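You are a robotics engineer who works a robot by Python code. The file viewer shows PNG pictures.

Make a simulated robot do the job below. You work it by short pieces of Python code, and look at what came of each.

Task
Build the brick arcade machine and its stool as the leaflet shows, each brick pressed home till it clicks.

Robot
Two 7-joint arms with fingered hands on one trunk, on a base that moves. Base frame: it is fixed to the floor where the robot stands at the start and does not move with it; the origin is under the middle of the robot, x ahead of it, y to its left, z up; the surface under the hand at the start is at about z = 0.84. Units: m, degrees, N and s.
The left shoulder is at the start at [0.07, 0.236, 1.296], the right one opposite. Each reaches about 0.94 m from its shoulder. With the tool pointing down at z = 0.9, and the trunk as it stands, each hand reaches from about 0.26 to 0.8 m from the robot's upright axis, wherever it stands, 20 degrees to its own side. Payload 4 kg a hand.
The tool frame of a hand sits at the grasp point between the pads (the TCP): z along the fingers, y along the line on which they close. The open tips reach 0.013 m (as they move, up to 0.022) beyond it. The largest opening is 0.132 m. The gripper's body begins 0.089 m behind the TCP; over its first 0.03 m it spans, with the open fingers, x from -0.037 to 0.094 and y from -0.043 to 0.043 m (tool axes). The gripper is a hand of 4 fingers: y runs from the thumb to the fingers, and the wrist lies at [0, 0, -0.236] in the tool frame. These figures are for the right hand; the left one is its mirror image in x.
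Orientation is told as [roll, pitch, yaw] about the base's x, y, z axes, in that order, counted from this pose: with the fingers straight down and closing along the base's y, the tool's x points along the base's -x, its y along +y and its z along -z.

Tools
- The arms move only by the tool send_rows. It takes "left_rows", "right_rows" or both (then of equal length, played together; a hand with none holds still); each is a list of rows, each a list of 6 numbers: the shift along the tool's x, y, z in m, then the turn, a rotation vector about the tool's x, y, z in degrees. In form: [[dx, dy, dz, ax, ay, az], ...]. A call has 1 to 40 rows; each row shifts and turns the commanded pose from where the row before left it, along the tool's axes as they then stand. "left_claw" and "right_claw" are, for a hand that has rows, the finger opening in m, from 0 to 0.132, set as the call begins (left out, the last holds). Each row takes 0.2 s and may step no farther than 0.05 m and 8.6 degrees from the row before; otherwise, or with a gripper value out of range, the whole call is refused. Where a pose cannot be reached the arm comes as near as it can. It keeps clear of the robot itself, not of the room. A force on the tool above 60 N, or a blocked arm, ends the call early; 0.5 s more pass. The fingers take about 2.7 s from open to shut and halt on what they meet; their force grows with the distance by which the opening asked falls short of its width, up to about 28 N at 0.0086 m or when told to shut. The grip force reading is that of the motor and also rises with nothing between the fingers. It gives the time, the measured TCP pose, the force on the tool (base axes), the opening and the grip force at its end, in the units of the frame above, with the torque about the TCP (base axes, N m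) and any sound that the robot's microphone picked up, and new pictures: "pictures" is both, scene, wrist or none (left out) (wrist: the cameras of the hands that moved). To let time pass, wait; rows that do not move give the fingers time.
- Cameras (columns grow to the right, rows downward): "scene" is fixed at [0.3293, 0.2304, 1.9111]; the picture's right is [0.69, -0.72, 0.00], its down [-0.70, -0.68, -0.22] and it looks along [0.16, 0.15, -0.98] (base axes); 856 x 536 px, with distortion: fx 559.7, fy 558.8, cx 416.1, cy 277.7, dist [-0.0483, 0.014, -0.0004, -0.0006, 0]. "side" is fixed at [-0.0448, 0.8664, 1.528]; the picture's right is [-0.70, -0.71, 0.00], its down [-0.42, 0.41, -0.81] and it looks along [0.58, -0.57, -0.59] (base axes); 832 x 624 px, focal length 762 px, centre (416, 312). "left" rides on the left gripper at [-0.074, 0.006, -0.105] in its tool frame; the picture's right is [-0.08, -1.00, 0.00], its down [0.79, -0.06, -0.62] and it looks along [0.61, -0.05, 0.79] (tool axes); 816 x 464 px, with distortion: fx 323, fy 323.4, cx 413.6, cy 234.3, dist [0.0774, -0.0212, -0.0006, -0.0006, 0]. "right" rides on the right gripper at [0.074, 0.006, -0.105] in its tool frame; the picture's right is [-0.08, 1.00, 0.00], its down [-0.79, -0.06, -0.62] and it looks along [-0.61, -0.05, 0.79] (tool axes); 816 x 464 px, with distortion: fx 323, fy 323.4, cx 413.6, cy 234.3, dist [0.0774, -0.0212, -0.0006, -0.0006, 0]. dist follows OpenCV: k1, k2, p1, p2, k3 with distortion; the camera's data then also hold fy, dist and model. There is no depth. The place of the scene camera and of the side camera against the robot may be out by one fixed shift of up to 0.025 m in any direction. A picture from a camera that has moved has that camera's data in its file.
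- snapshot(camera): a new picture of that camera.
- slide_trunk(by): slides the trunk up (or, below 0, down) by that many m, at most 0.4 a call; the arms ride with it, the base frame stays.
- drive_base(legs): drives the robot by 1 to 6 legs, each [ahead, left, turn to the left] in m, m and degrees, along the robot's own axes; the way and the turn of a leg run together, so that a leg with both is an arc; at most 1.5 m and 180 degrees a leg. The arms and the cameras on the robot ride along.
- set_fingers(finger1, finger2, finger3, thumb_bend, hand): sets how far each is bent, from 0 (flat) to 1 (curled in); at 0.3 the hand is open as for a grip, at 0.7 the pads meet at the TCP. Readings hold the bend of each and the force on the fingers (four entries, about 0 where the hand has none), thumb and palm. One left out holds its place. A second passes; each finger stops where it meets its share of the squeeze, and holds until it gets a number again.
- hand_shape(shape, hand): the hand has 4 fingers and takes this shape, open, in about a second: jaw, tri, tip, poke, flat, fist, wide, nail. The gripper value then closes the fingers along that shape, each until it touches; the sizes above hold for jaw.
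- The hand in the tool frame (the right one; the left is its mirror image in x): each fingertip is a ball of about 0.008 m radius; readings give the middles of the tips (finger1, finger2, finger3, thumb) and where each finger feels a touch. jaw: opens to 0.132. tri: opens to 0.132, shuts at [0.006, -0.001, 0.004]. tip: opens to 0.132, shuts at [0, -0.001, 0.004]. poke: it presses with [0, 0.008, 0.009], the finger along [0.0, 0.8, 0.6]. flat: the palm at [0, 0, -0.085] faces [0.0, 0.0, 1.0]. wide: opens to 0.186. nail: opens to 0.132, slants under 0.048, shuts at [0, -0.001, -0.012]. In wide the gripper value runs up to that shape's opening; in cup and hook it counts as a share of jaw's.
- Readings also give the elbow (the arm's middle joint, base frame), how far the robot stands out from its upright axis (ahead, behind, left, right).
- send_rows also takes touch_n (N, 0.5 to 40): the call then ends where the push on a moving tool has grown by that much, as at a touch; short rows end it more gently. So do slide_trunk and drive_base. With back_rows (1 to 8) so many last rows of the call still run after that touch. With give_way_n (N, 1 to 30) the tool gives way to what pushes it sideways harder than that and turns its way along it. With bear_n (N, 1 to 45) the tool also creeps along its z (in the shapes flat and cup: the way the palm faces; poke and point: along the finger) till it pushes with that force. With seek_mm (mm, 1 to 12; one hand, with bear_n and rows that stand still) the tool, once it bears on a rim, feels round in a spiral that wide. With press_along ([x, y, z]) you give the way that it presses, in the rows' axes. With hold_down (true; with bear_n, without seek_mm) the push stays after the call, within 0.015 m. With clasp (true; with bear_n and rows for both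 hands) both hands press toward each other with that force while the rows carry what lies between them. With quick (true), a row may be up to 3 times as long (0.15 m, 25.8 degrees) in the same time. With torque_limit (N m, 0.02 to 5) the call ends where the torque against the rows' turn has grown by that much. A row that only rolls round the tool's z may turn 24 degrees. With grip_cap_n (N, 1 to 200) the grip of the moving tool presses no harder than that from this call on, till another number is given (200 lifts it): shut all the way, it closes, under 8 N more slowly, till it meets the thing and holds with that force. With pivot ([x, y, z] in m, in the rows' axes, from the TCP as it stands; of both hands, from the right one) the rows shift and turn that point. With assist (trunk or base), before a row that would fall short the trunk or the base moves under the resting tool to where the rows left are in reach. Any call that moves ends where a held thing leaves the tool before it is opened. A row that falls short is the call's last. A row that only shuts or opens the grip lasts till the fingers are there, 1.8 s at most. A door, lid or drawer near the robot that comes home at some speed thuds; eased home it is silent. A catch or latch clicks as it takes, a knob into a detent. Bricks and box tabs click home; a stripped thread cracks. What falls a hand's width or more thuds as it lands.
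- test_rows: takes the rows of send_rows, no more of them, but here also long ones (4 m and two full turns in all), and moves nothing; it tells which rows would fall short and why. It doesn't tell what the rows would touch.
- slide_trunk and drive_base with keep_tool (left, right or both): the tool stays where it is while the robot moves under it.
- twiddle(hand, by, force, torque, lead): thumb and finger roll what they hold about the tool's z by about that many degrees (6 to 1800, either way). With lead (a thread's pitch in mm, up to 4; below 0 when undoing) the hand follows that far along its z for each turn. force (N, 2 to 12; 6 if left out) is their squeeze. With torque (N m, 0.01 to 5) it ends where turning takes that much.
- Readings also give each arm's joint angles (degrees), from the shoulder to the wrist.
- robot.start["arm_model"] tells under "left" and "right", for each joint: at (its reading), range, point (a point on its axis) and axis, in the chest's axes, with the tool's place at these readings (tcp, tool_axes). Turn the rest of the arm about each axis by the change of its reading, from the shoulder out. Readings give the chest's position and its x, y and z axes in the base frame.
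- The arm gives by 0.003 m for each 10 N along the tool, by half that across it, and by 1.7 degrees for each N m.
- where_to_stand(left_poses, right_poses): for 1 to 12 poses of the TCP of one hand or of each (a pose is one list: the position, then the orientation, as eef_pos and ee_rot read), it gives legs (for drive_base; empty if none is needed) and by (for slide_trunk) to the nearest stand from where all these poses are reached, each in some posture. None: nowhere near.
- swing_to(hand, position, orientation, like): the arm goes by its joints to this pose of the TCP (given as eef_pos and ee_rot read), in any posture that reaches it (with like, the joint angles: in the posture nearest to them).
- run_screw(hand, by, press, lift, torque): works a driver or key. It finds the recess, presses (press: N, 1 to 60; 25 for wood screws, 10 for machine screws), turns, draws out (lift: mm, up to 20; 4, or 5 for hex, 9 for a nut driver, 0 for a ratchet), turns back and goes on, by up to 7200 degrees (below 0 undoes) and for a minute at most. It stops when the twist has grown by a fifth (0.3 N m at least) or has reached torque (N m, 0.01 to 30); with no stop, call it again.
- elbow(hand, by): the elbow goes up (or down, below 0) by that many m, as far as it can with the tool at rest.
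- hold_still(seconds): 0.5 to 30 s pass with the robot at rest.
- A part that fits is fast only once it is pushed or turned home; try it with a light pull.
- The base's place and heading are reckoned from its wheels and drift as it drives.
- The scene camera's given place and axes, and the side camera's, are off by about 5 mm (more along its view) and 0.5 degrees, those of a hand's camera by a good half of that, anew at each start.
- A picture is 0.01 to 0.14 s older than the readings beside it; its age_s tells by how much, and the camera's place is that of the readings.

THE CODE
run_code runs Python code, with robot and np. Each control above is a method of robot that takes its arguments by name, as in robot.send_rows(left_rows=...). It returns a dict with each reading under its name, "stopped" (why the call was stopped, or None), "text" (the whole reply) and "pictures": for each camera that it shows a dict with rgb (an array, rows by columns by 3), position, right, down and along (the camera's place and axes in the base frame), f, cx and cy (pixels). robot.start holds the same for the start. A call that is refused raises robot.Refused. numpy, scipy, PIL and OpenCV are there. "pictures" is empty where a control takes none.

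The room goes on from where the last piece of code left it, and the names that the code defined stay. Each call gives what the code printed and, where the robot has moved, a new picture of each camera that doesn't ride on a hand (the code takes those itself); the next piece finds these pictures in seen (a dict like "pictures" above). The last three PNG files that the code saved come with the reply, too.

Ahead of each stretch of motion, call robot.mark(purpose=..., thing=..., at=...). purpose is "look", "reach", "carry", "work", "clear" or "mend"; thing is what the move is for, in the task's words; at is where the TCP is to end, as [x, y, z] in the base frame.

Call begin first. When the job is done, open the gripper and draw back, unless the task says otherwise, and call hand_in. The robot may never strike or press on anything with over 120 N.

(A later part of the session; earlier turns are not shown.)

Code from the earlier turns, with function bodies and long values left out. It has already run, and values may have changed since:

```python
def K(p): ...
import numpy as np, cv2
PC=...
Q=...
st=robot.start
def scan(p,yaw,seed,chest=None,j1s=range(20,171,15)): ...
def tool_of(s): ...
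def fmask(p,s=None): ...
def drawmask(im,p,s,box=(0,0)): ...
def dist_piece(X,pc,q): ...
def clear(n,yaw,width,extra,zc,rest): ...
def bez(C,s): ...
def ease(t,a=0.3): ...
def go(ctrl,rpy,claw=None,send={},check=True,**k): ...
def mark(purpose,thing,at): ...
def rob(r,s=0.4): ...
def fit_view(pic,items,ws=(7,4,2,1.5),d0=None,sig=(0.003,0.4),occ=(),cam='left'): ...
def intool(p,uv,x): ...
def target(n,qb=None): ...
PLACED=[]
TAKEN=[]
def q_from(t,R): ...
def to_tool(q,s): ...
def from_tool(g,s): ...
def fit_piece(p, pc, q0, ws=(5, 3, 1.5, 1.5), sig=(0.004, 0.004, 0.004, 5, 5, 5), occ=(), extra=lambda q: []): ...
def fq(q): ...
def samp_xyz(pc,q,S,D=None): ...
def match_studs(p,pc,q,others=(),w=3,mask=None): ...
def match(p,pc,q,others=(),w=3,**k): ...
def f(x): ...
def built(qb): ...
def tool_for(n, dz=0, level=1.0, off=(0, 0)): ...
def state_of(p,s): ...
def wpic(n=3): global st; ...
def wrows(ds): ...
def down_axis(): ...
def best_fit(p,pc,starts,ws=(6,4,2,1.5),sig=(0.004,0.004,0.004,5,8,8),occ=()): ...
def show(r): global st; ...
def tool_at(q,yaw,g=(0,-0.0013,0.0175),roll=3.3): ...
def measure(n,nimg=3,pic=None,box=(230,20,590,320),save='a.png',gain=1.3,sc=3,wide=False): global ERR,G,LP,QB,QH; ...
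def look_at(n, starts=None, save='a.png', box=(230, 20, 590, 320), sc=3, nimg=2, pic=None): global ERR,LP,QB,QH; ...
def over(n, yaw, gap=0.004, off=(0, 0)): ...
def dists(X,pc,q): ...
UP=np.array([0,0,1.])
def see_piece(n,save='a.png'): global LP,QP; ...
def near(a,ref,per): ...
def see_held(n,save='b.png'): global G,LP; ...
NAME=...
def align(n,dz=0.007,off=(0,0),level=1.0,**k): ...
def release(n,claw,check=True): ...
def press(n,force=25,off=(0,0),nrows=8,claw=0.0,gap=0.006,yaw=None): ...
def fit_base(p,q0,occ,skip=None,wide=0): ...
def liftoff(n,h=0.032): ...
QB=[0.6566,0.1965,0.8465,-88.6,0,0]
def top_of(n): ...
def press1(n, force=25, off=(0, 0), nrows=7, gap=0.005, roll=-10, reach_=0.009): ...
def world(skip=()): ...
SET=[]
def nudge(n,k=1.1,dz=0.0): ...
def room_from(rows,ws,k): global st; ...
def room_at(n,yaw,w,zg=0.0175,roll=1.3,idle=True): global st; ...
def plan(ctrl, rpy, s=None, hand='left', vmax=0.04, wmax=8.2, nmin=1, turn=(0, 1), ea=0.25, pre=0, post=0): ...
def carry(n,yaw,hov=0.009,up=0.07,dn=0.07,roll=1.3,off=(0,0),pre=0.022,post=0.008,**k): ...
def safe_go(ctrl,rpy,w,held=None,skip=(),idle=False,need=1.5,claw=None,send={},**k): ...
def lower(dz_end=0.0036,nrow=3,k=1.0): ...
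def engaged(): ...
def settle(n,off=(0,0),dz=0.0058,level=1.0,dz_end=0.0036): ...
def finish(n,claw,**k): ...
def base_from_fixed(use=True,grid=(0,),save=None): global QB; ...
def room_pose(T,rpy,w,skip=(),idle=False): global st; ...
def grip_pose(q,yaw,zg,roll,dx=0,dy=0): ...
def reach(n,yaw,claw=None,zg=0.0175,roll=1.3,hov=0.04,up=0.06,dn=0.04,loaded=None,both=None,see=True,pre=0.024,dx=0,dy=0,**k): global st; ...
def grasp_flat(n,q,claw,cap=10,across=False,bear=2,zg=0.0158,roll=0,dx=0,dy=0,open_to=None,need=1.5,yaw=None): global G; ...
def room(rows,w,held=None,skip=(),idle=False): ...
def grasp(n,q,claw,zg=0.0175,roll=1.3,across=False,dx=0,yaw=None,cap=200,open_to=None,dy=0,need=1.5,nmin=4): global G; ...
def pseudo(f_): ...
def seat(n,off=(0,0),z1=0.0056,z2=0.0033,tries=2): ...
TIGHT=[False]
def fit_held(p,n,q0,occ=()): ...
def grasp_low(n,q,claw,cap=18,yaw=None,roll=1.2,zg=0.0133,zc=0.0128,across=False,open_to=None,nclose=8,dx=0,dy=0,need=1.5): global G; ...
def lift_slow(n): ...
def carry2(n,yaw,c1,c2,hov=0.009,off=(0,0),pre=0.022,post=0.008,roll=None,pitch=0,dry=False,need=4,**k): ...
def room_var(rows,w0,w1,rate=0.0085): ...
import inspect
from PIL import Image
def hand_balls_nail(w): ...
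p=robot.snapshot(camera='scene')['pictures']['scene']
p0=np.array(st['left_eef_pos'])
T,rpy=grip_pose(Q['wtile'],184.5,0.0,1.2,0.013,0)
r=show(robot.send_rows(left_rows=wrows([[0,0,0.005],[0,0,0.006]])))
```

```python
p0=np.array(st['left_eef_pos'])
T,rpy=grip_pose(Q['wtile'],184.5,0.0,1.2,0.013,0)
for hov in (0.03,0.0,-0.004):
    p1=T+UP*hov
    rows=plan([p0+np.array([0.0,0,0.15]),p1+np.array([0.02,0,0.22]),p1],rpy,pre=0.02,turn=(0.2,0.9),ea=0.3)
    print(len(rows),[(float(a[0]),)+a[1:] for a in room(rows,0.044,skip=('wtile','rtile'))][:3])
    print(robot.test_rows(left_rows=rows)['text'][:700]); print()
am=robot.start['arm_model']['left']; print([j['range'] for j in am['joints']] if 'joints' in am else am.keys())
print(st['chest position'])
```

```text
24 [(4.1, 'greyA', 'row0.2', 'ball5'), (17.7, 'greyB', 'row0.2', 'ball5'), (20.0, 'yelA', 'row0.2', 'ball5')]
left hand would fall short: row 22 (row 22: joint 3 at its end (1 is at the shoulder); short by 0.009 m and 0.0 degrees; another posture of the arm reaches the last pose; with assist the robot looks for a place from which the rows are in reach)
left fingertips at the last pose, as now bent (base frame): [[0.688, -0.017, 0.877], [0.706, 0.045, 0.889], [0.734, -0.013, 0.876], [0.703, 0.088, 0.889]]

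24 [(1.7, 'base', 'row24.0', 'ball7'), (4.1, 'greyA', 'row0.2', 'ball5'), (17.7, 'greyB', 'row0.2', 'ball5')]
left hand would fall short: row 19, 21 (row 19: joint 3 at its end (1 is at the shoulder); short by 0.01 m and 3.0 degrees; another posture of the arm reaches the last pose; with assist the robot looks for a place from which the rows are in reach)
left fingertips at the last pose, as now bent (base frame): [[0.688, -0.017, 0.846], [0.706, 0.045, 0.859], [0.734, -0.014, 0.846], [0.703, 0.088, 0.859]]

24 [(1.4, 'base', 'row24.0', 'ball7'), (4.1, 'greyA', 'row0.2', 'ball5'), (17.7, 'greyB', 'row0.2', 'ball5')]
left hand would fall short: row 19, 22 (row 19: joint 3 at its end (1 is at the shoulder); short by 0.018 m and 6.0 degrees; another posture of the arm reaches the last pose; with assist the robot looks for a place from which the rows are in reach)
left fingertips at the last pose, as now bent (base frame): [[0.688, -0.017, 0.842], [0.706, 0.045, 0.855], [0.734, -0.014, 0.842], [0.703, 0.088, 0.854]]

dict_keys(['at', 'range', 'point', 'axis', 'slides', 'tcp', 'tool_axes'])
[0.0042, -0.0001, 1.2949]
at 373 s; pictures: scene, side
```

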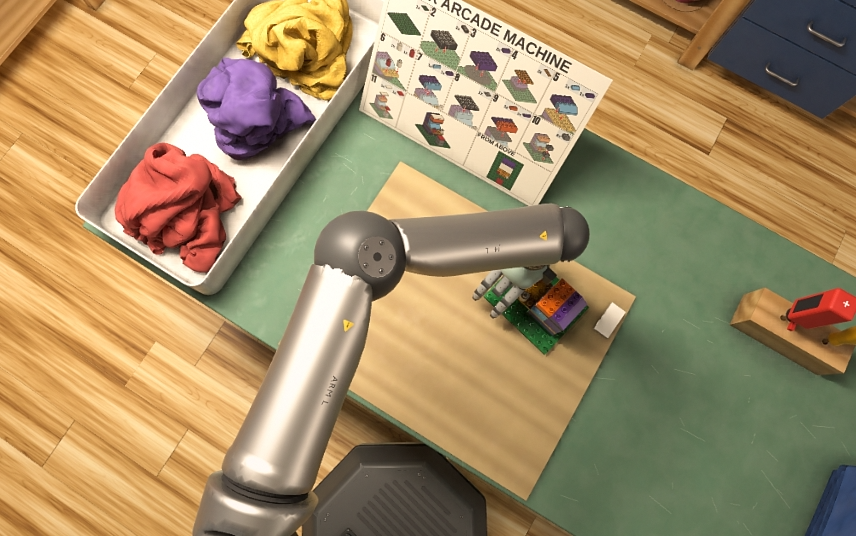

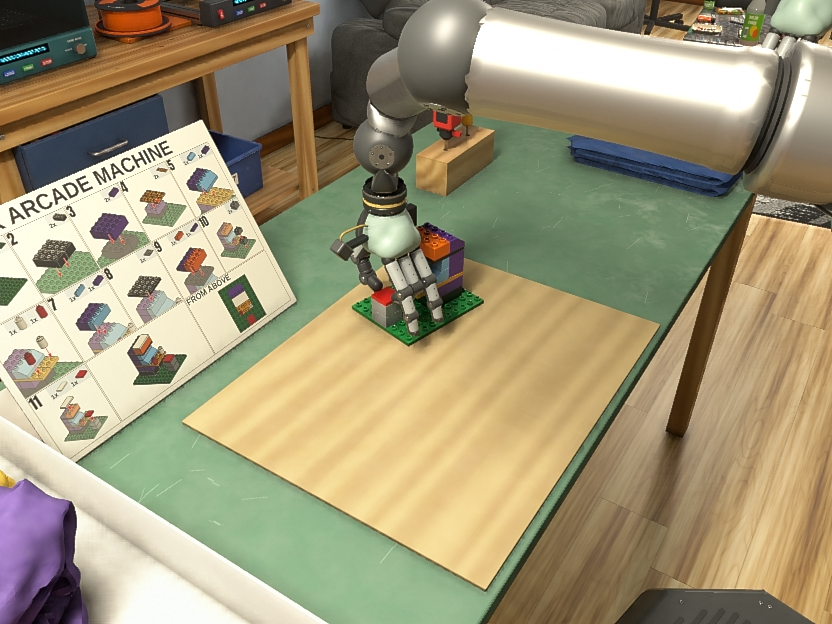

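```python
print(np.round(am['range'],0))
DROP=0.11
p1=T+UP*(0.03+DROP)
for c1,c2 in [((0,0,0.13),(0.0,0.04,0.03)),((0.0,0.0,0.14),(0.01,0.06,0.02)),((0.02,0.01,0.13),(0.01,0.08,0.02))]:
    rows=plan([p0+np.array(c1),p1+np.array(c2),p1],rpy,pre=0.02,turn=(0.2,0.97),ea=0.3)
    print(len(rows),[(float(a[0]),)+a[1:] for a in room_from(rows,(0.044,0.044),3)][:3])
    print(robot.test_rows(left_rows=rows+[[0,0,0.017,0,0,0]]*2)['text'][:300]); print()
for z in np.arange(0,0.16,0.02):
    print(round(z,2),[(float(a[0]),)+tuple(a[1:]) for a in room_pose(T+UP*z,rpy,0.044,skip=('wtile',))[:2]])
```

```text
[[ -66.  170.]
 [ -23.  147.]
 [-147.  147.]
 [   2.  144.]
 [ -84.   84.]
 [-115.  115.]
 [-172.  172.]]
22 [(10.4, 'orange', 'row6.5', 'ball14'), (10.4, 'pslope', 'row6.5', 'ball14'), (12.1, 'rtile', 'row0.2', 'ball5')]
every row is in reach
left fingertips at the last pose, as now bent (base frame): [[0.688, -0.018, 0.952], [0.706, 0.044, 0.965], [0.734, -0.014, 0.952], [0.703, 0.087, 0.965]]

22 [(11.6, 'orange', 'row6.2', 'ball14'), (12.2, 'rtile', 'row0.2', 'ball5'), (12.3, 'pslope', 'row6.5', 'ball14')]
every row is in reach
left fingertips at the last pose, as now bent (base frame): [[0.688, -0.017, 0.952], [0.706, 0.045, 0.965], [0.733, -0.014, 0.952], [0.703, 0.088, 0.965]]

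22 [(4.3, 'orange', 'row5.8', 'ball14'), (11.2, 'pslope', 'row6.8', 'ball14'), (12.3, 'rtile', 'row0.2', 'ball5')]
every row is in reach
left fingertips at the last pose, as now bent (base frame): [[0.688, -0.017, 0.952], [0.706, 0.045, 0.965], [0.733, -0.014, 0.952], [0.703, 0.088, 0.965]]

0.0 [(1.7, 'base', 'ball7'), (30.1, 'purC', 'ball9')]
0.02 [(13.2, 'base', 'ball7'), (30.1, 'purD', 'ball9')]
0.04 [(30.2, 'pslope', 'ball9'), (30.7, 'bplate', 'ball9')]
0.06 [(30.8, 'pslope', 'ball9'), (31.6, 'bplate', 'ball8')]
0.08 [(31.6, 'pslope', 'ball8'), (33.5, 'bplate', 'ball7')]
0.1 [(33.5, 'pslope', 'ball7'), (35.3, 'bplate', 'ball7')]
0.12 [(35.5, 'pslope', 'ball7'), (43.6, 'orange', 'ball7')]
0.14 [(44.3, 'pslope', 'ball7'), (51.3, 'orange', 'ball7')]
at 373 s; pictures: scene, side
```

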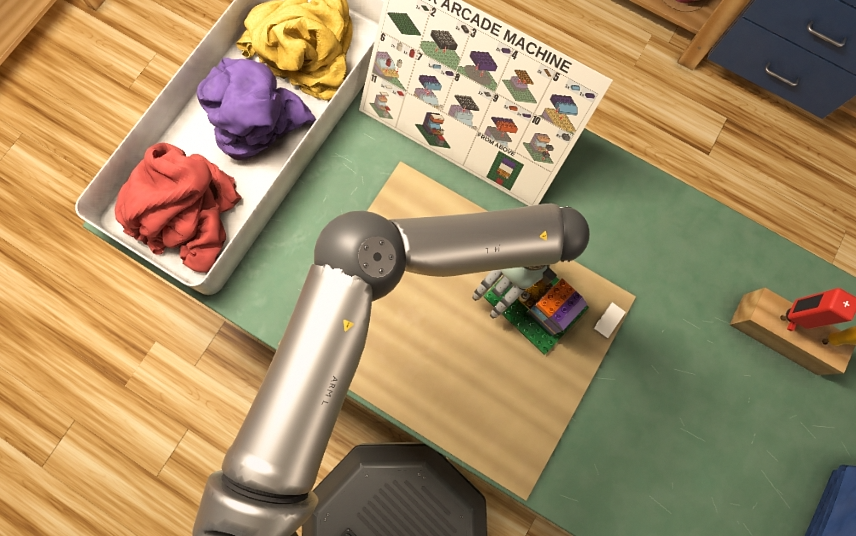

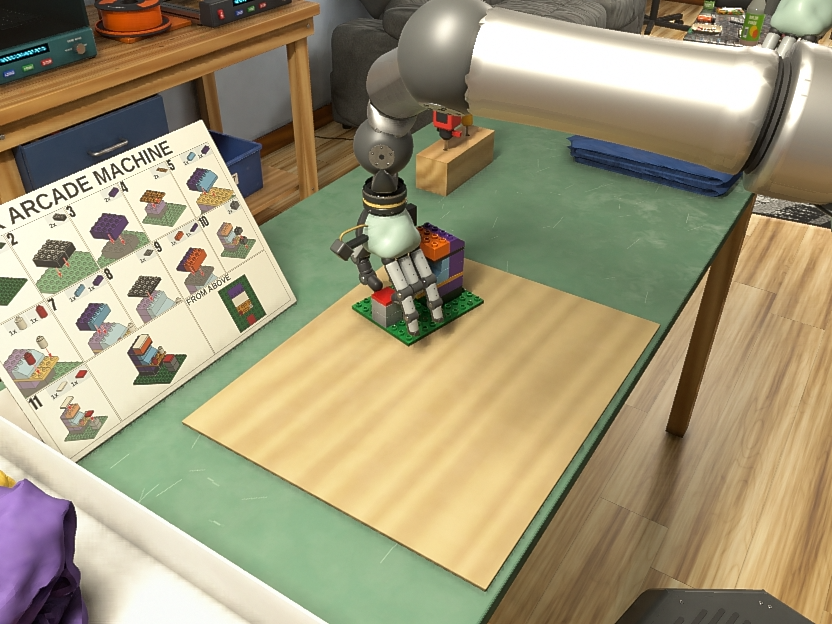

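```python
show(robot.send_rows(left_rows=[[0]*6],left_claw=0.044))
look_at('rtile',save='b.png')
p0=np.array(st['left_eef_pos'])
mark('reach',NAME['wtile'],T)
rows=plan([p0+np.array((0,0,0.15)),p1+np.array((0.01,0.06,0.025)),p1],rpy,pre=0.02,turn=(0.2,0.97),ea=0.3)
c=room_from(rows,(0.044,0.044),3); print(len(rows),[(float(a[0]),)+a[1:] for a in c][:3]); assert c[0][0]>8
assert 'fall short' not in robot.test_rows(left_rows=rows)['text']
r=show(robot.send_rows(left_rows=rows))
print('err',np.round((np.array(r['left_eef_pos'])-p1)*1e3,1), r['chest position'])
q=see_piece('wtile')
```

```text
t 374.5 stopped: None | 
   pos [0.6181, 0.2542, 0.8902] [1.0, -0.4, 89.2] F [0.1, 0.7, 0.1] [-0.01, -0.27, 0.05] T [0.0, 0.02, 0.0] w 0.0427 gf 0.0 ff [0.0, 0.1, 0.1, 0.0, 0.0] idle [-23.2, 102.7, -11.5] fin [-0.5, 30.4, -11.1] th [0.6, -32.4, -12.6] touch  j [98, 28, -123, 73, -64, 15, -45]
base (0.6203 0.1908 0.8474 | -91.00 0.00 -0.05) n1347 med0.19 inl0.88 | piece n126 med0.10 inl1.00 sd [0.06, 0.22, 0.27, 0.29, 0.35, 0.64]
>> piece-target mm [0.11 0.06 0.34] ang [0.34 1.24 0.18] in tool [-0.2 -2.6 -1.4]
22 [(14.3, 'rtile', 'row0.2', 'ball5'), (15.9, 'greyA', 'row0.2', 'ball5'), (15.9, 'orange', 'row6.2', 'ball14')]
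t 380.1 stopped: None | 
   pos [0.7052, 0.0646, 0.9864] [1.1, -0.2, -175.7] F [-1.1, 0.0, -0.5]  T [-0.04, -0.01, -0.01] w 0.043 gf 0.0 ff [0.0, 0.1, 0.0, 0.0, 0.1] idle [-23.2, 102.7, -11.5] fin [-0.5, 30.4, -11.1] th [0.6, -32.4, -12.6] touch  j [98, -11, -138, 28, -69, 48, 50]
err [0.4 0.1 0.1] [0.0045, -0.0019, 1.2936]
piece wtile (0.6904 0.0655 0.8461 | -173.49 -0.00 0.04) moved mm [-1.4  1.5 -0.2] yaw 0.46 {'n': 76, 'med': 0.24, 'inl': 1.0, 'sd': array([0.33, 0.1 , 0.91, 0.3 , 0.15, 0.15])}
at 380 s; pictures: scene, side, b.png, a.png
```

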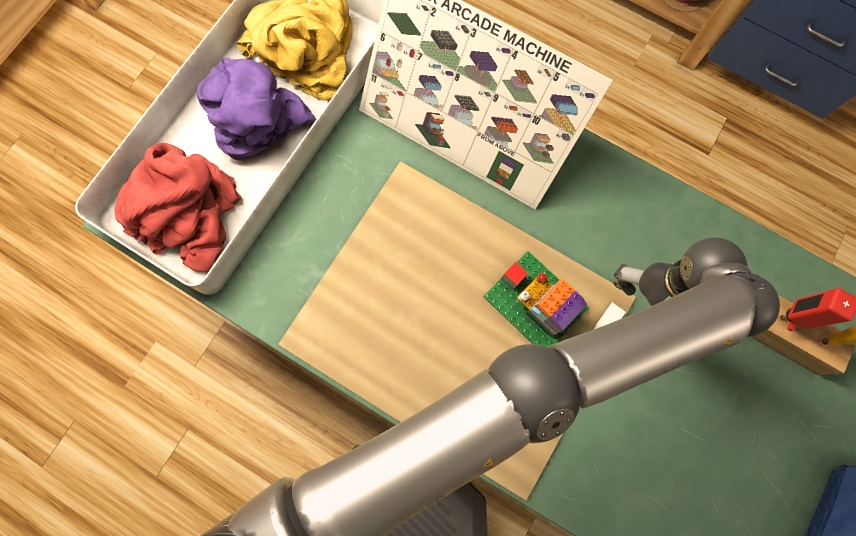

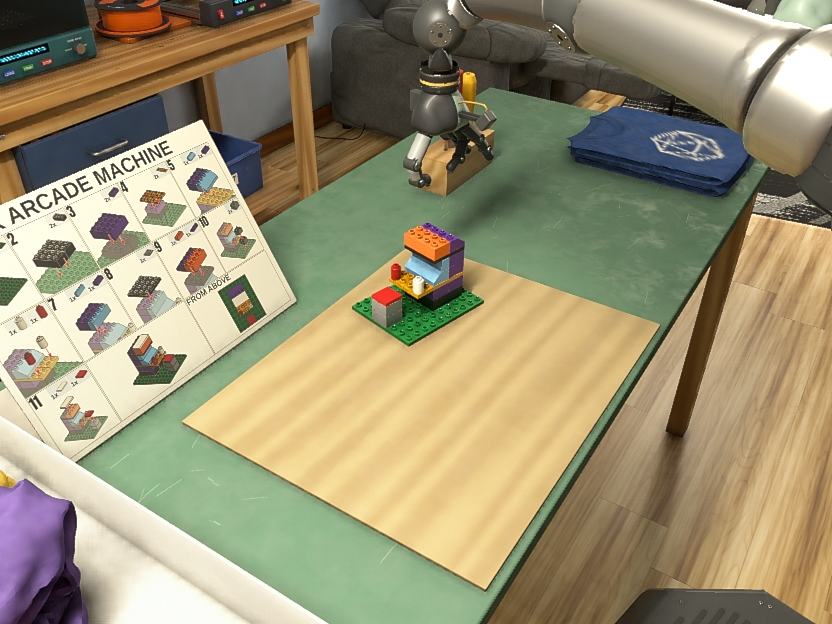

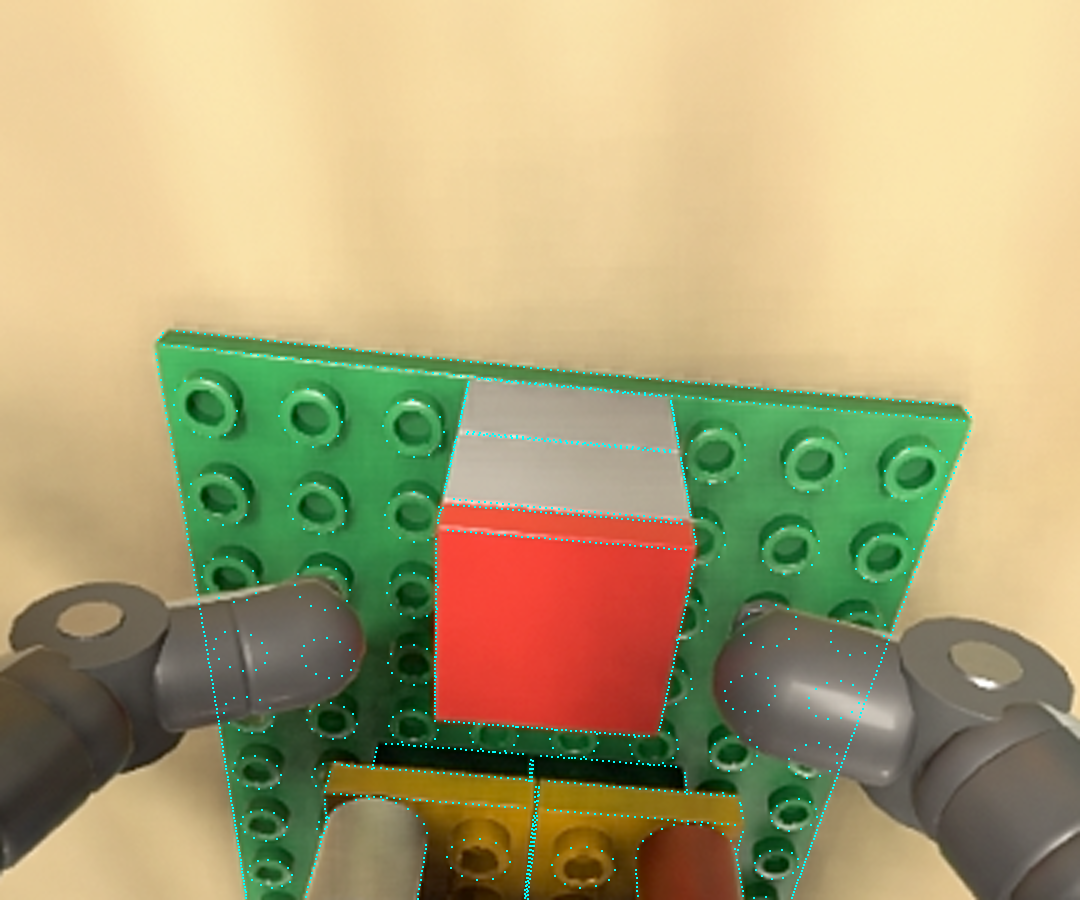

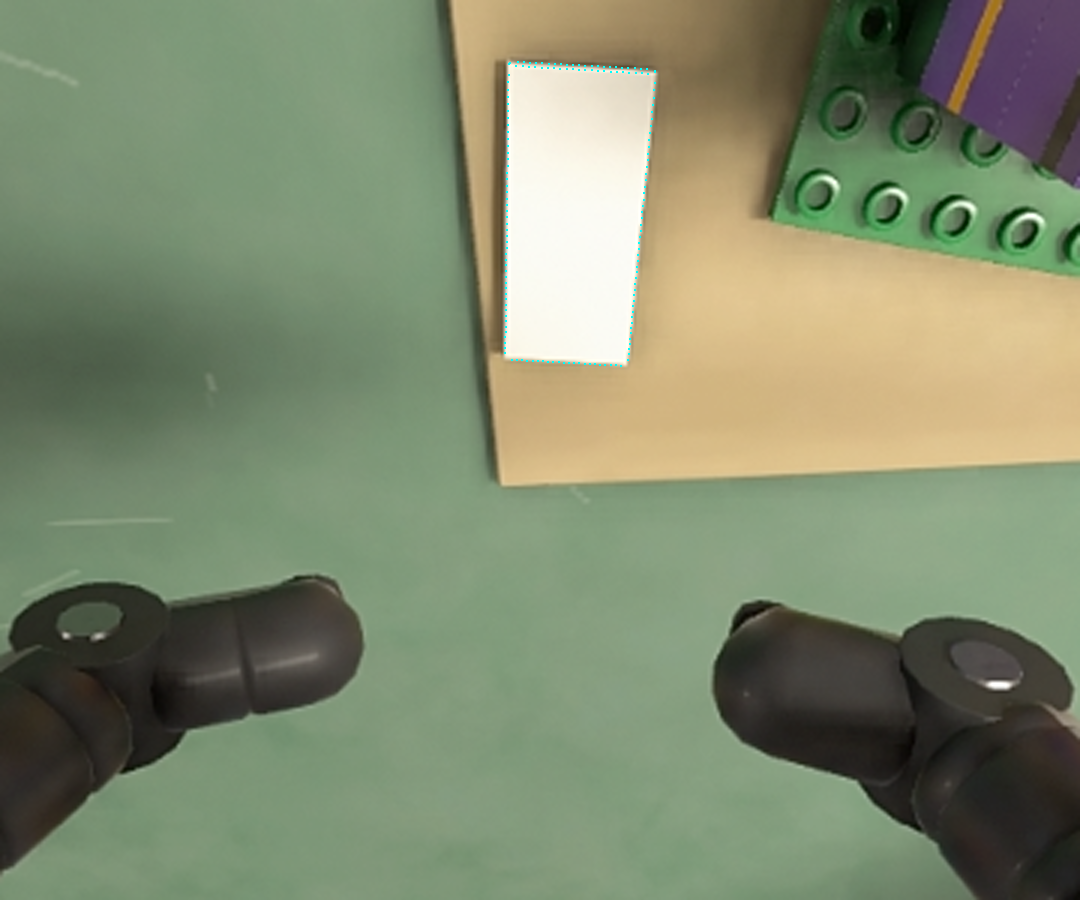

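```python
r=show(robot.slide_trunk(by=-0.115))
print(r['chest position'], r['left_elbow'], r['right_eef_pos'])
q=see_piece('wtile')
T,rpy=grip_pose(q,184.8,-0.001,1.2,0.013,0); print(T,rpy,[(float(a[0]),)+tuple(a[1:]) for a in room_pose(T,rpy,0.039,skip=('wtile',))[:2]])
```

```text
t 382.0 stopped: None | 
   pos [0.7034, 0.0635, 0.8716] [1.1, -0.2, -175.7] F [0.2, -0.1, 0.4]  T [0.0, 0.0, -0.02] w 0.043 gf 0.0 ff [0.0, 0.1, 0.0, 0.1, 0.1] idle [-23.2, 102.7, -11.5] fin [-0.5, 30.4, -11.1] th [0.6, -32.4, -12.6] touch  j [99, -10, -138, 30, -68, 48, 50]
[0.0041, -0.0009, 1.1806] [0.4075, 0.1524, 1.2068] [0.3502, -0.3025, 1.0151]
piece wtile (0.6887 0.0647 0.8473 | -173.74 0.00 0.03) moved mm [-3.1  0.7  0.9] yaw 0.21 {'n': 153, 'med': 0.07, 'inl': 1.0, 'sd': array([0.1 , 0.04, 0.26, 0.12, 0.15, 0.14])}
[0.7017 0.0653 0.8463] [1.2, 0, 184.8] [(-0.9, 'base', 'ball7'), (27.5, 'purC', 'ball9')]
at 382 s; pictures: scene, side, a.png
```

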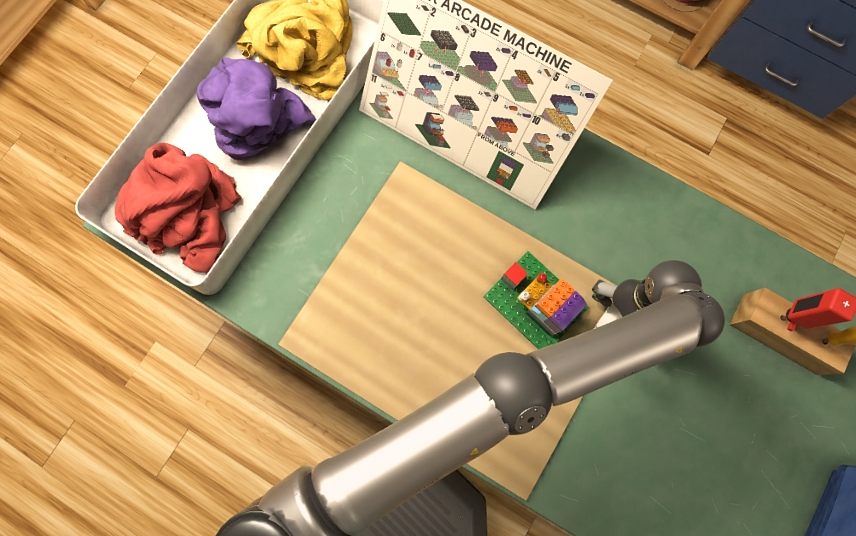

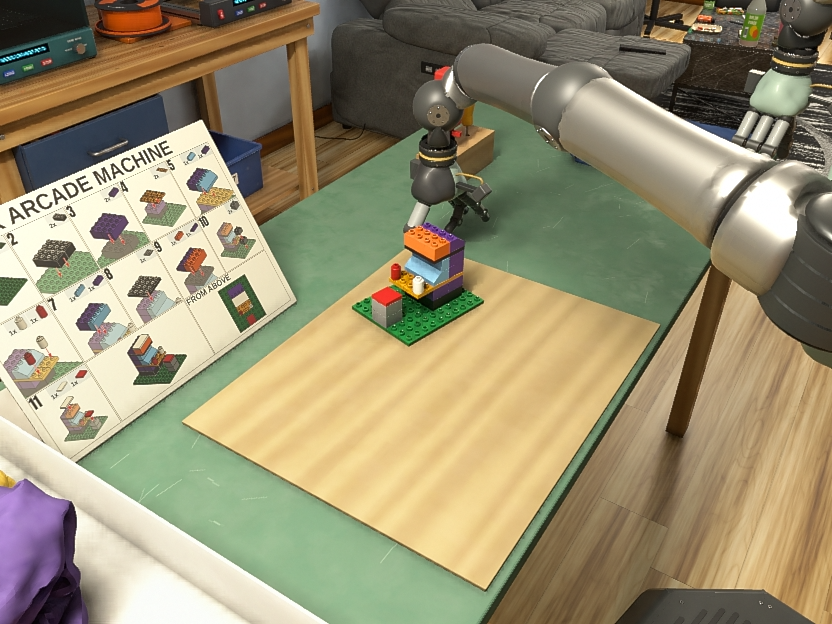

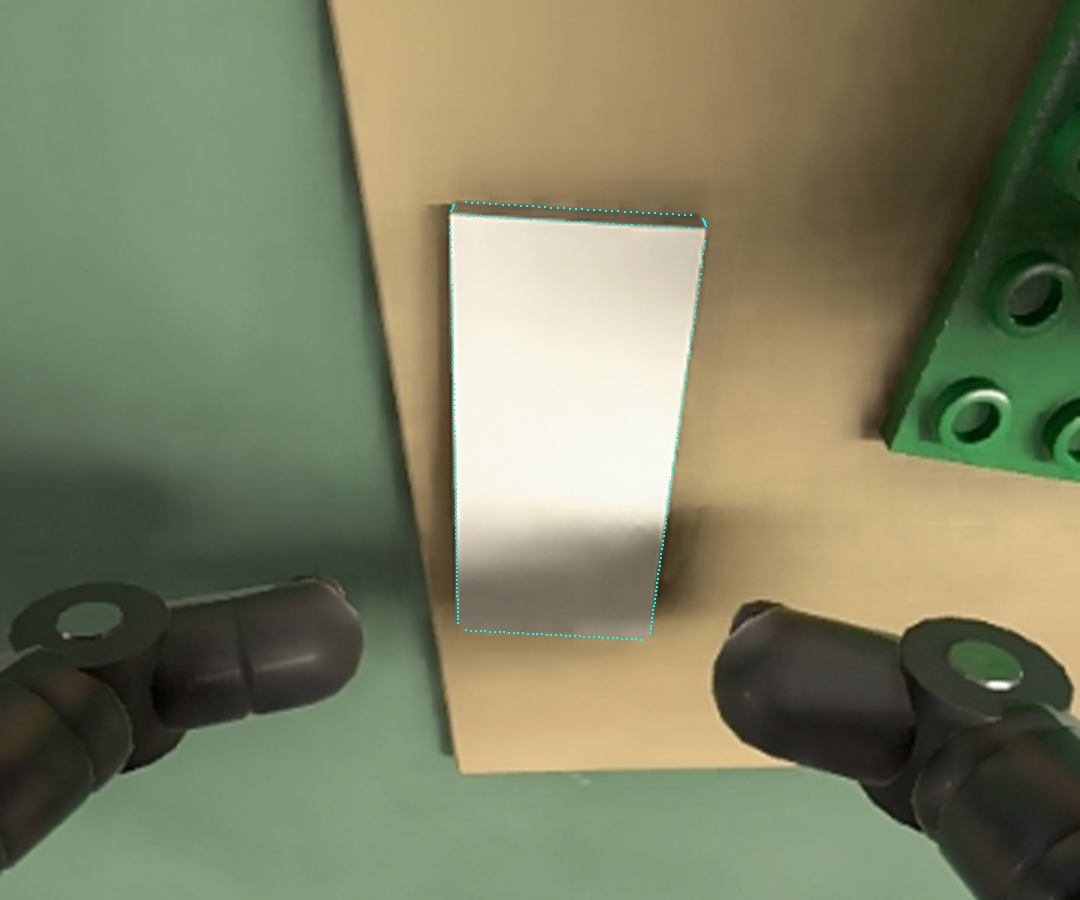

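```python
import cv2
p=robot.snapshot(camera='left')['pictures']['left']
def bp(p,u,v,z):
    K=np.array([[323,0,413.6],[0,323.4,234.3],[0,0,1.]]); d=np.array([0.0774,-0.0212,-0.0006,-0.0006,0])
    x,y=cv2.undistortPoints(np.array([[[u,v]]],float),K,d)[0,0]
    ray=np.array(p['right'])*x+np.array(p['down'])*y+np.array(p['along']); o=np.array(p['position'])
    return o+ray*(z-o[2])/ray[2]
D=lambda u,v,z: bp(p,230+(u+0.5)/3-0.5,20+(v+0.5)/3-0.5,z)
tc=[D(451,213,0.8537),D(706,228,0.8537),D(650,640,0.8537),D(458,630,0.8537)]
c=np.mean(tc,0); ex=(tc[2]+tc[3]-tc[0]-tc[1]); ex/=np.linalg.norm(ex); ey=np.cross([0,0,1],ex)
loc=lambda X: np.round([ (X-c)@ex*1e3,(X-c)@ey*1e3],1)
print(c,[loc(x) for x in tc])
print('base corner',loc(D(893,449,0.8537)),loc(D(1078,482,0.8537)))
print('board edge',loc(D(332,0,0.8473)),loc(D(410,480,0.8473)),loc(D(461,770,0.8473)))
```

```text
[0.6916 0.0632 0.8537] [array([-31.4, -15.4]), array([-31.3,  15.4]), array([31.4, 15.5]), array([ 31.2, -15.5])]
base corner [-3.8 45.4] [ 0.2 72. ]
board edge [-50.7 -28.7] [  8.1 -23.1] [ 69.5 -16.1]
at 382 s; pictures: none, as the robot has not moved
```

```python
a=np.radians(q[3]+180); ex=np.array([np.cos(a),np.sin(a),0]); ey=np.array([-np.sin(a),np.cos(a),0])
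T=np.array(q[:3])+ex*0.0125-ey*0.001+UP*(-0.0007); rpy=[1.2,0,184.8]
p0=np.array(st['left_eef_pos'])
rows=plan([[T[0],T[1],(p0[2]+T[2])/2],T],rpy,vmax=0.009,nmin=5)
print(len(rows),robot.test_rows(left_rows=rows)['text'].split('\n')[0])
r=show(robot.send_rows(left_rows=rows,left_claw=0.040))
G=to_tool(q,st); see_held('wtile')
```

```text
5 every row is in reach
t 383.4 stopped: None | 
   pos [0.7036, 0.0651, 0.8449] [1.3, -0.1, -175.4] F [-0.2, 0.2, 0.1]  T [-0.01, -0.02, -0.02] w 0.0398 gf 0.1 ff [0.1, 0.0, 0.1, 0.0, 0.0] idle [-23.3, 101.1, -10.6] fin [0.0, 28.6, -10.7] th [0.3, -29.1, -13.4] touch  j [96, -10, -137, 29, -67, 45, 51]
held (0.6900 0.0658 0.8470 | -173.65 0.04 0.07) {'n': 180, 'med': 0.08, 'inl': 0.99, 'sd': array([0.1 , 0.05, 0.17, 0.11, 0.63, 0.22])} in tool [-13.1  -1.   -1.3]
at 383 s; pictures: scene, side, b.png
```

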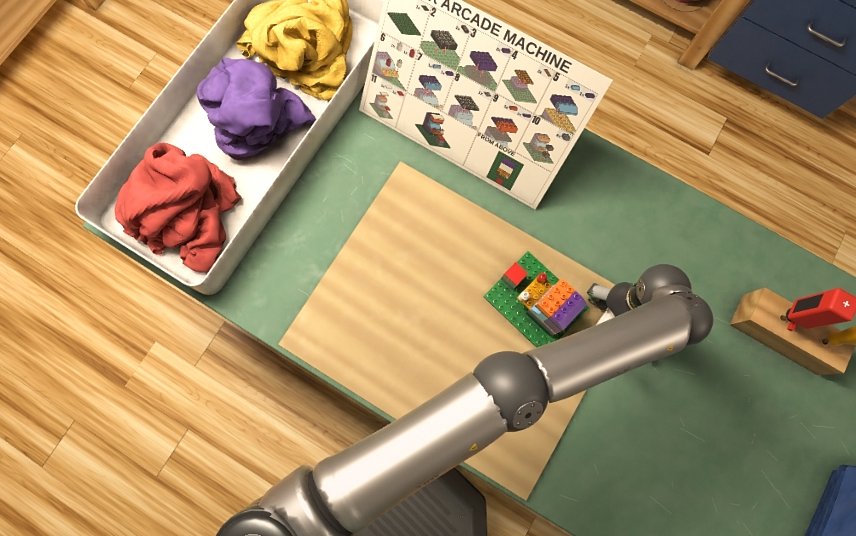

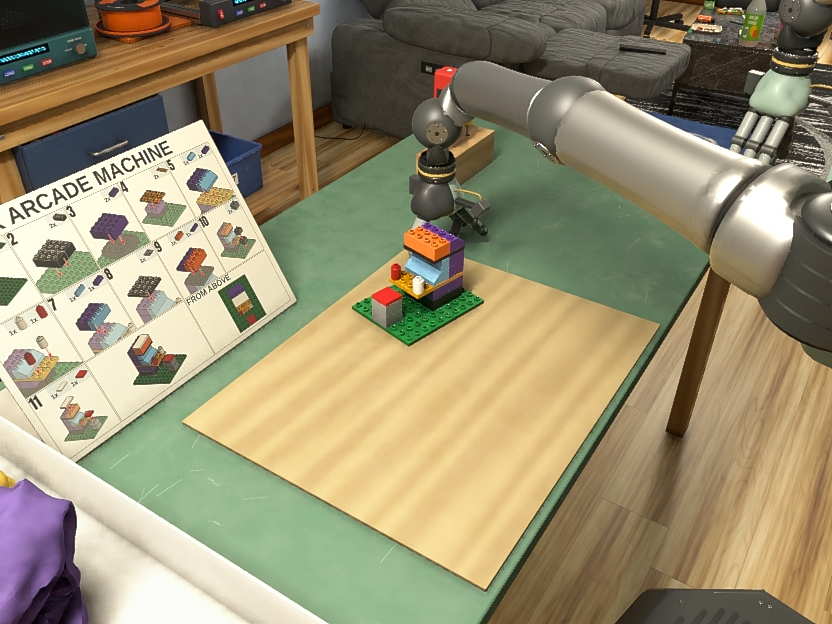

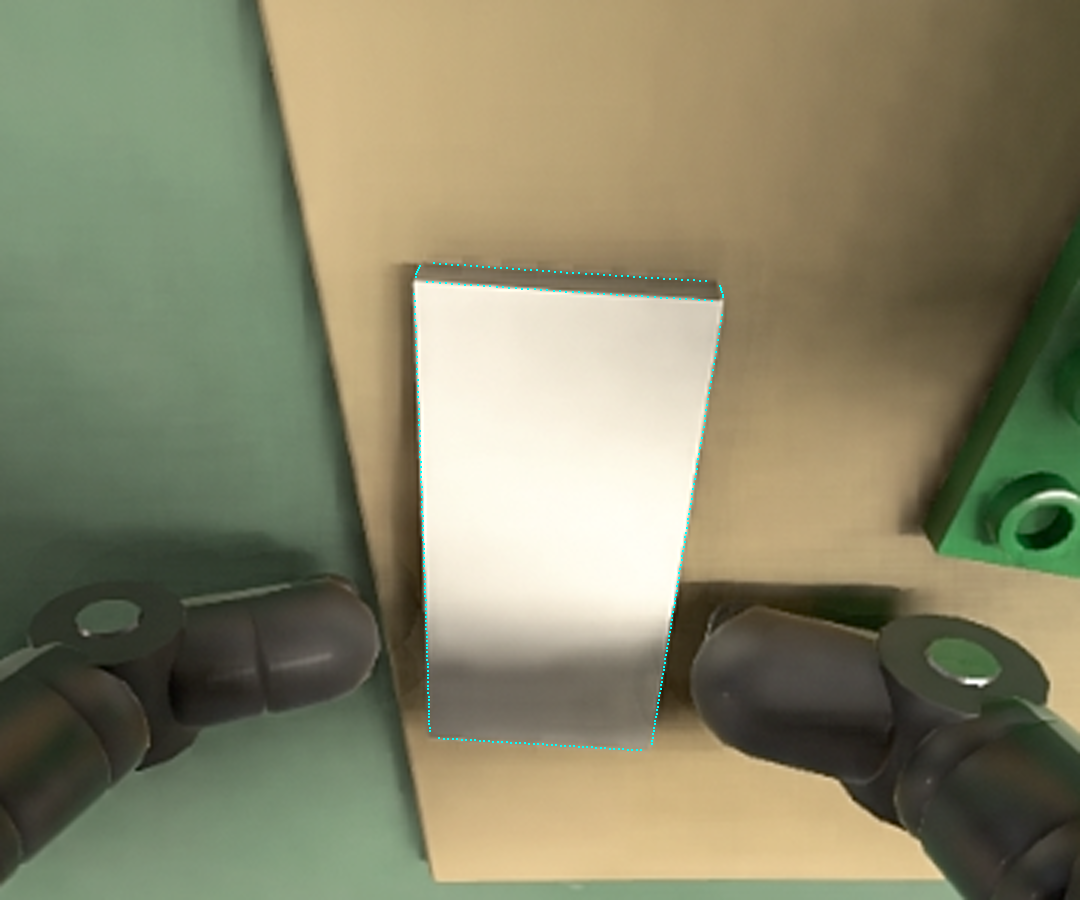

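```python
r=show(robot.send_rows(left_rows=[[0]*6]*7,left_claw=0.0,grip_cap_n=7.5))
TAKEN.append('wtile')
G=(G[0]+np.array([0,-0.001,0.0005]),)+tuple(G[1:])
see_held('wtile')
```

```text
t 386.1 stopped: None | 
   pos [0.7041, 0.0649, 0.8455] [1.4, -0.1, -175.4] F [0.4, 0.2, 3.2] [0.03, 0.11, 1.52] T [-0.1, -0.02, 0.01] w 0.0246 gf 6.8 ff [0.2, 6.3, 1.3, 0.0, 6.9] idle [-23.2, 86.1, 0.3] fin [0.5, 19.3, -10.4] th [0.1, -24.6, -12.9] touch [None, [-3.0, 14.0, -3.8], [23.0, 83.5, 7.4], [3.3, -18.8, -4.6]] j [96, -10, -137, 29, -67, 45, 51]
held (0.6909 0.0662 0.8464 | -174.35 0.02 0.28) {'n': 150, 'med': 0.08, 'inl': 0.99, 'sd': array([0.11, 0.08, 0.19, 0.16, 0.75, 0.25])} in tool [-13.1  -1.9  -0.4]
at 386 s; pictures: scene, side, b.png
```

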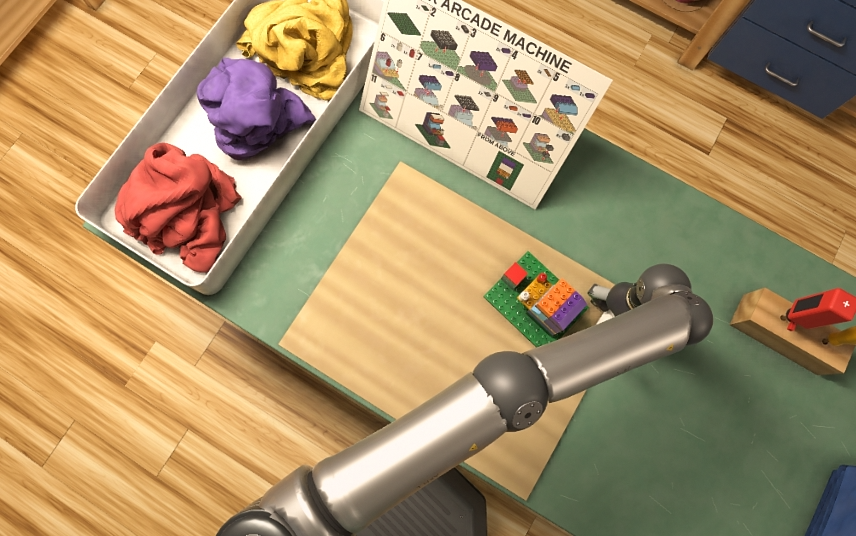

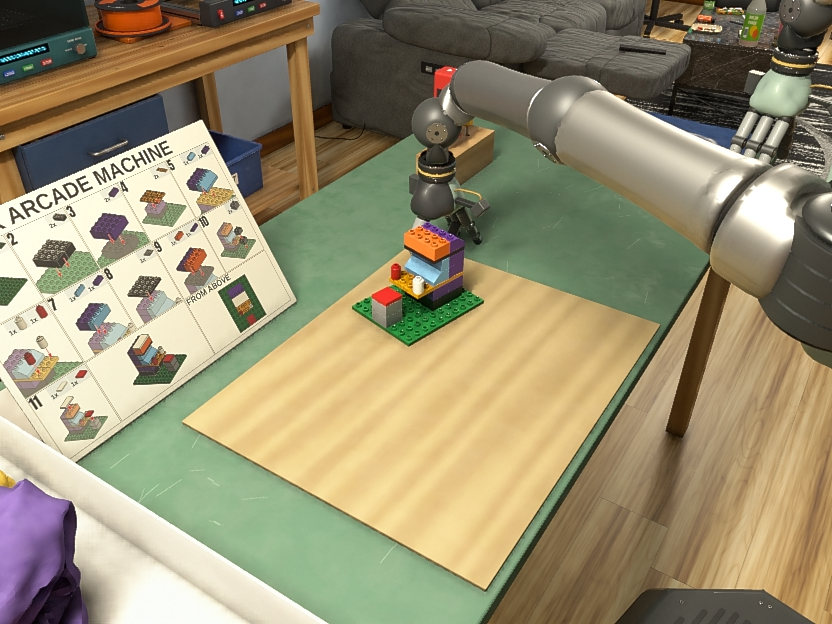

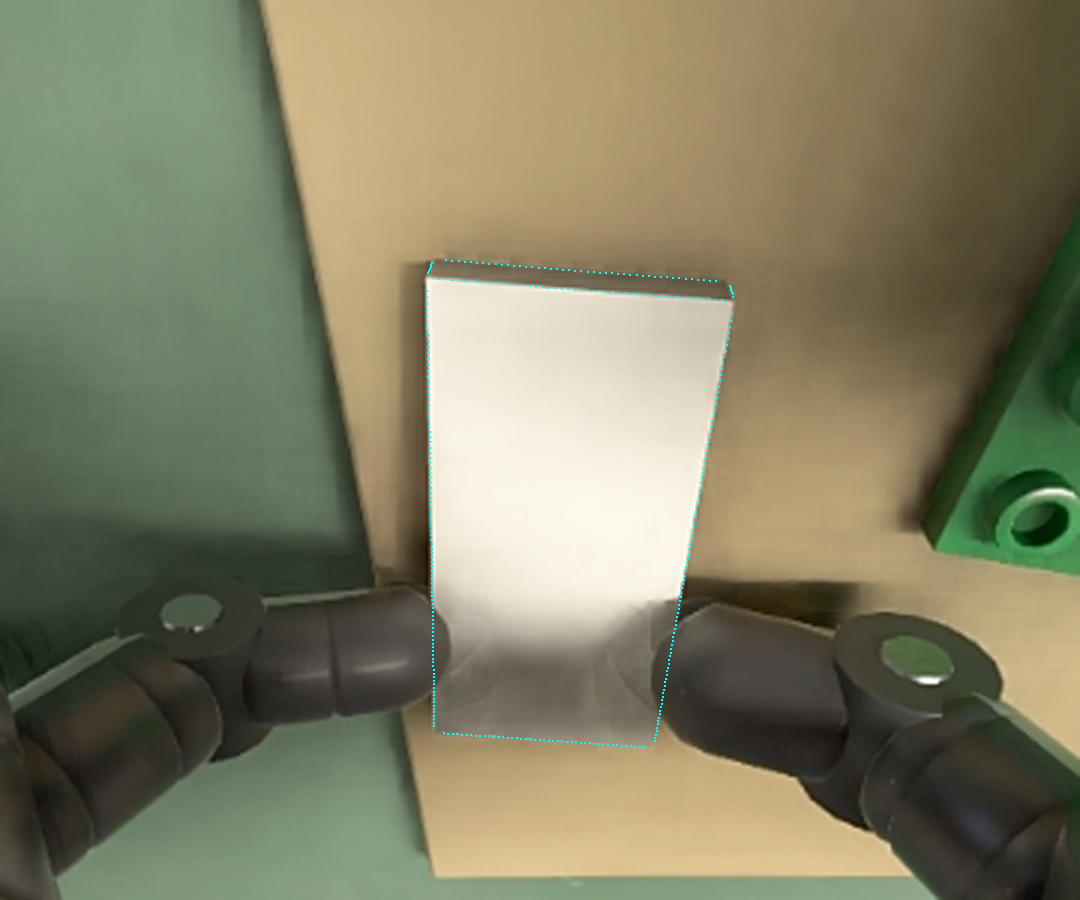

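```python
t=target('wtile',QB); mark('carry',NAME['wtile'],np.array(t[:3])+np.array([0.013,0,0.0034]))
r=show(robot.send_rows(left_rows=wrows([[0,0,0.0015],[0,0,0.002],[0,0,0.003],[0,0,0.005],[0,0,0.006]])))
see_held('wtile')
TIGHT[0]=True
print(t)
for c1,c2 in [((0.0,0,0.12),(0.02,-0.03,0.04)),((0.0,0,0.13),(0.01,-0.02,0.04))]:
    carry2('wtile',178.6,c1,c2,pre=0,post=0.006,roll=1.2,dry=True)
```

```text
t 387.6 stopped: None | 
   pos [0.7031, 0.0648, 0.8619] [1.3, -0.1, -175.4] F [-0.3, 1.1, 0.3]  T [0.01, 0.0, 0.0] w 0.024 gf 7.7 ff [0.0, 5.9, 0.1, 0.0, 5.9] idle [-23.2, 86.1, 0.3] fin [0.5, 19.3, -10.4] th [0.1, -24.6, -12.9] touch [None, [0.6, 14.0, -4.4], None, [-0.2, -18.0, -4.1]] j [98, -10, -136, 30, -68, 45, 50]
held (0.6893 0.0673 0.8631 | -175.22 -0.09 -0.08) {'n': 153, 'med': 0.06, 'inl': 0.99, 'sd': array([0.1 , 0.07, 0.18, 0.13, 0.61, 0.2 ])} in tool [-13.   -2.4   0.2]
[np.float64(0.6199121624403858), np.float64(0.17475268321762838), np.float64(0.9625818187698023), np.float64(-1.001478986285079), np.float64(0.0026801368683848146), np.float64(-0.05407662443583088)]
8 [(4.9, 'orange', 'row8.0', 'ball40'), (4.9, 'pslope', 'row8.0', 'ball40'), (11.8, 'base', 'row0.2', 'ball7')] every row is in reach
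8 [(4.9, 'orange', 'row8.0', 'ball40'), (4.9, 'pslope', 'row8.0', 'ball40'), (11.8, 'base', 'row0.2', 'ball7')] every row is in reach
at 388 s; pictures: scene, side, b.png
```

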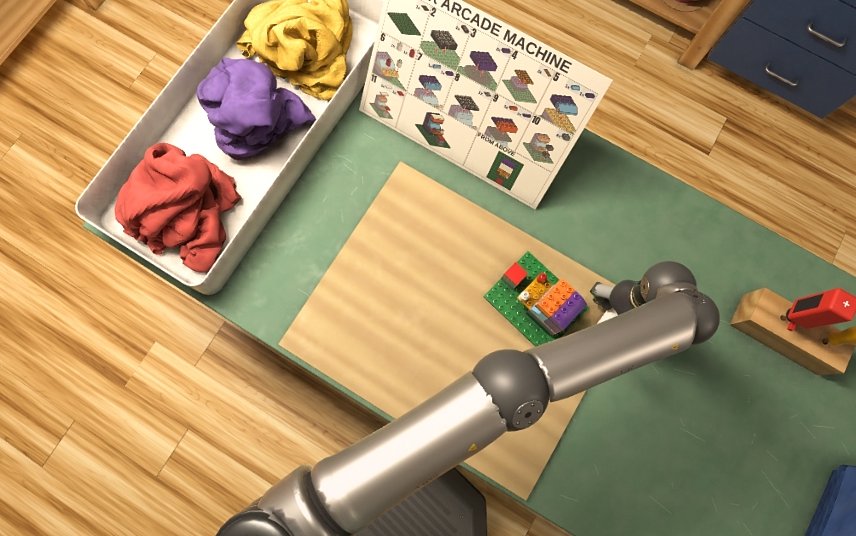

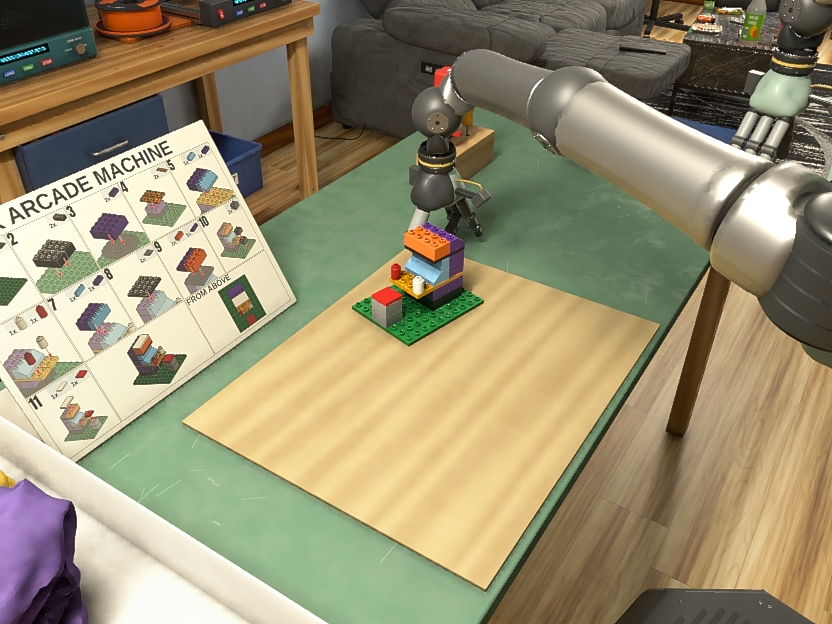

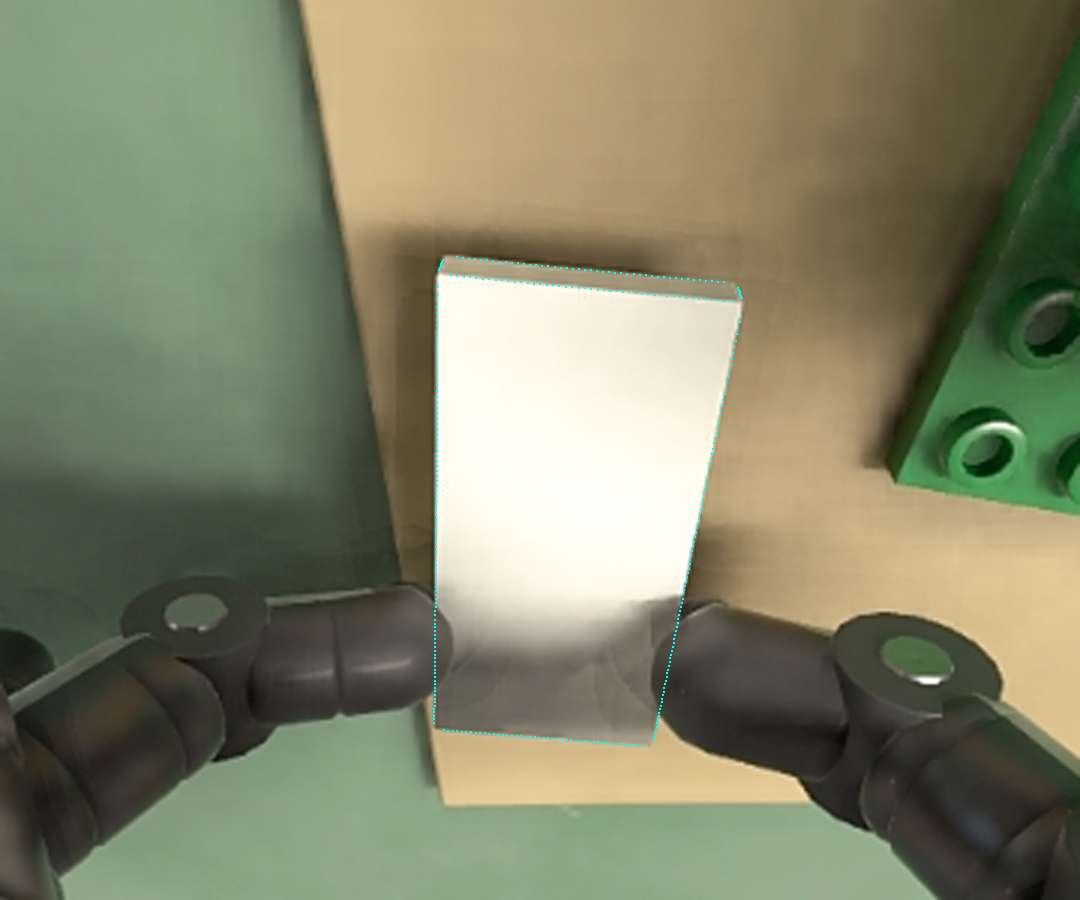

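```python
S=np.mean([robot.snapshot(camera='side')['pictures']['side']['rgb'].astype(float) for _ in range(4)],0).astype(np.uint8)
C=np.mean([robot.snapshot(camera='scene')['pictures']['scene']['rgb'].astype(float) for _ in range(4)],0).astype(np.uint8)
Image.fromarray(S[255:455,40:280]).resize((1440,1200),Image.LANCZOS).save('c.png')
Image.fromarray(C[70:200,360:570]).resize((1470,910),Image.LANCZOS).save('d.png')
```

```text
at 388 s; pictures: c.png, d.png
```

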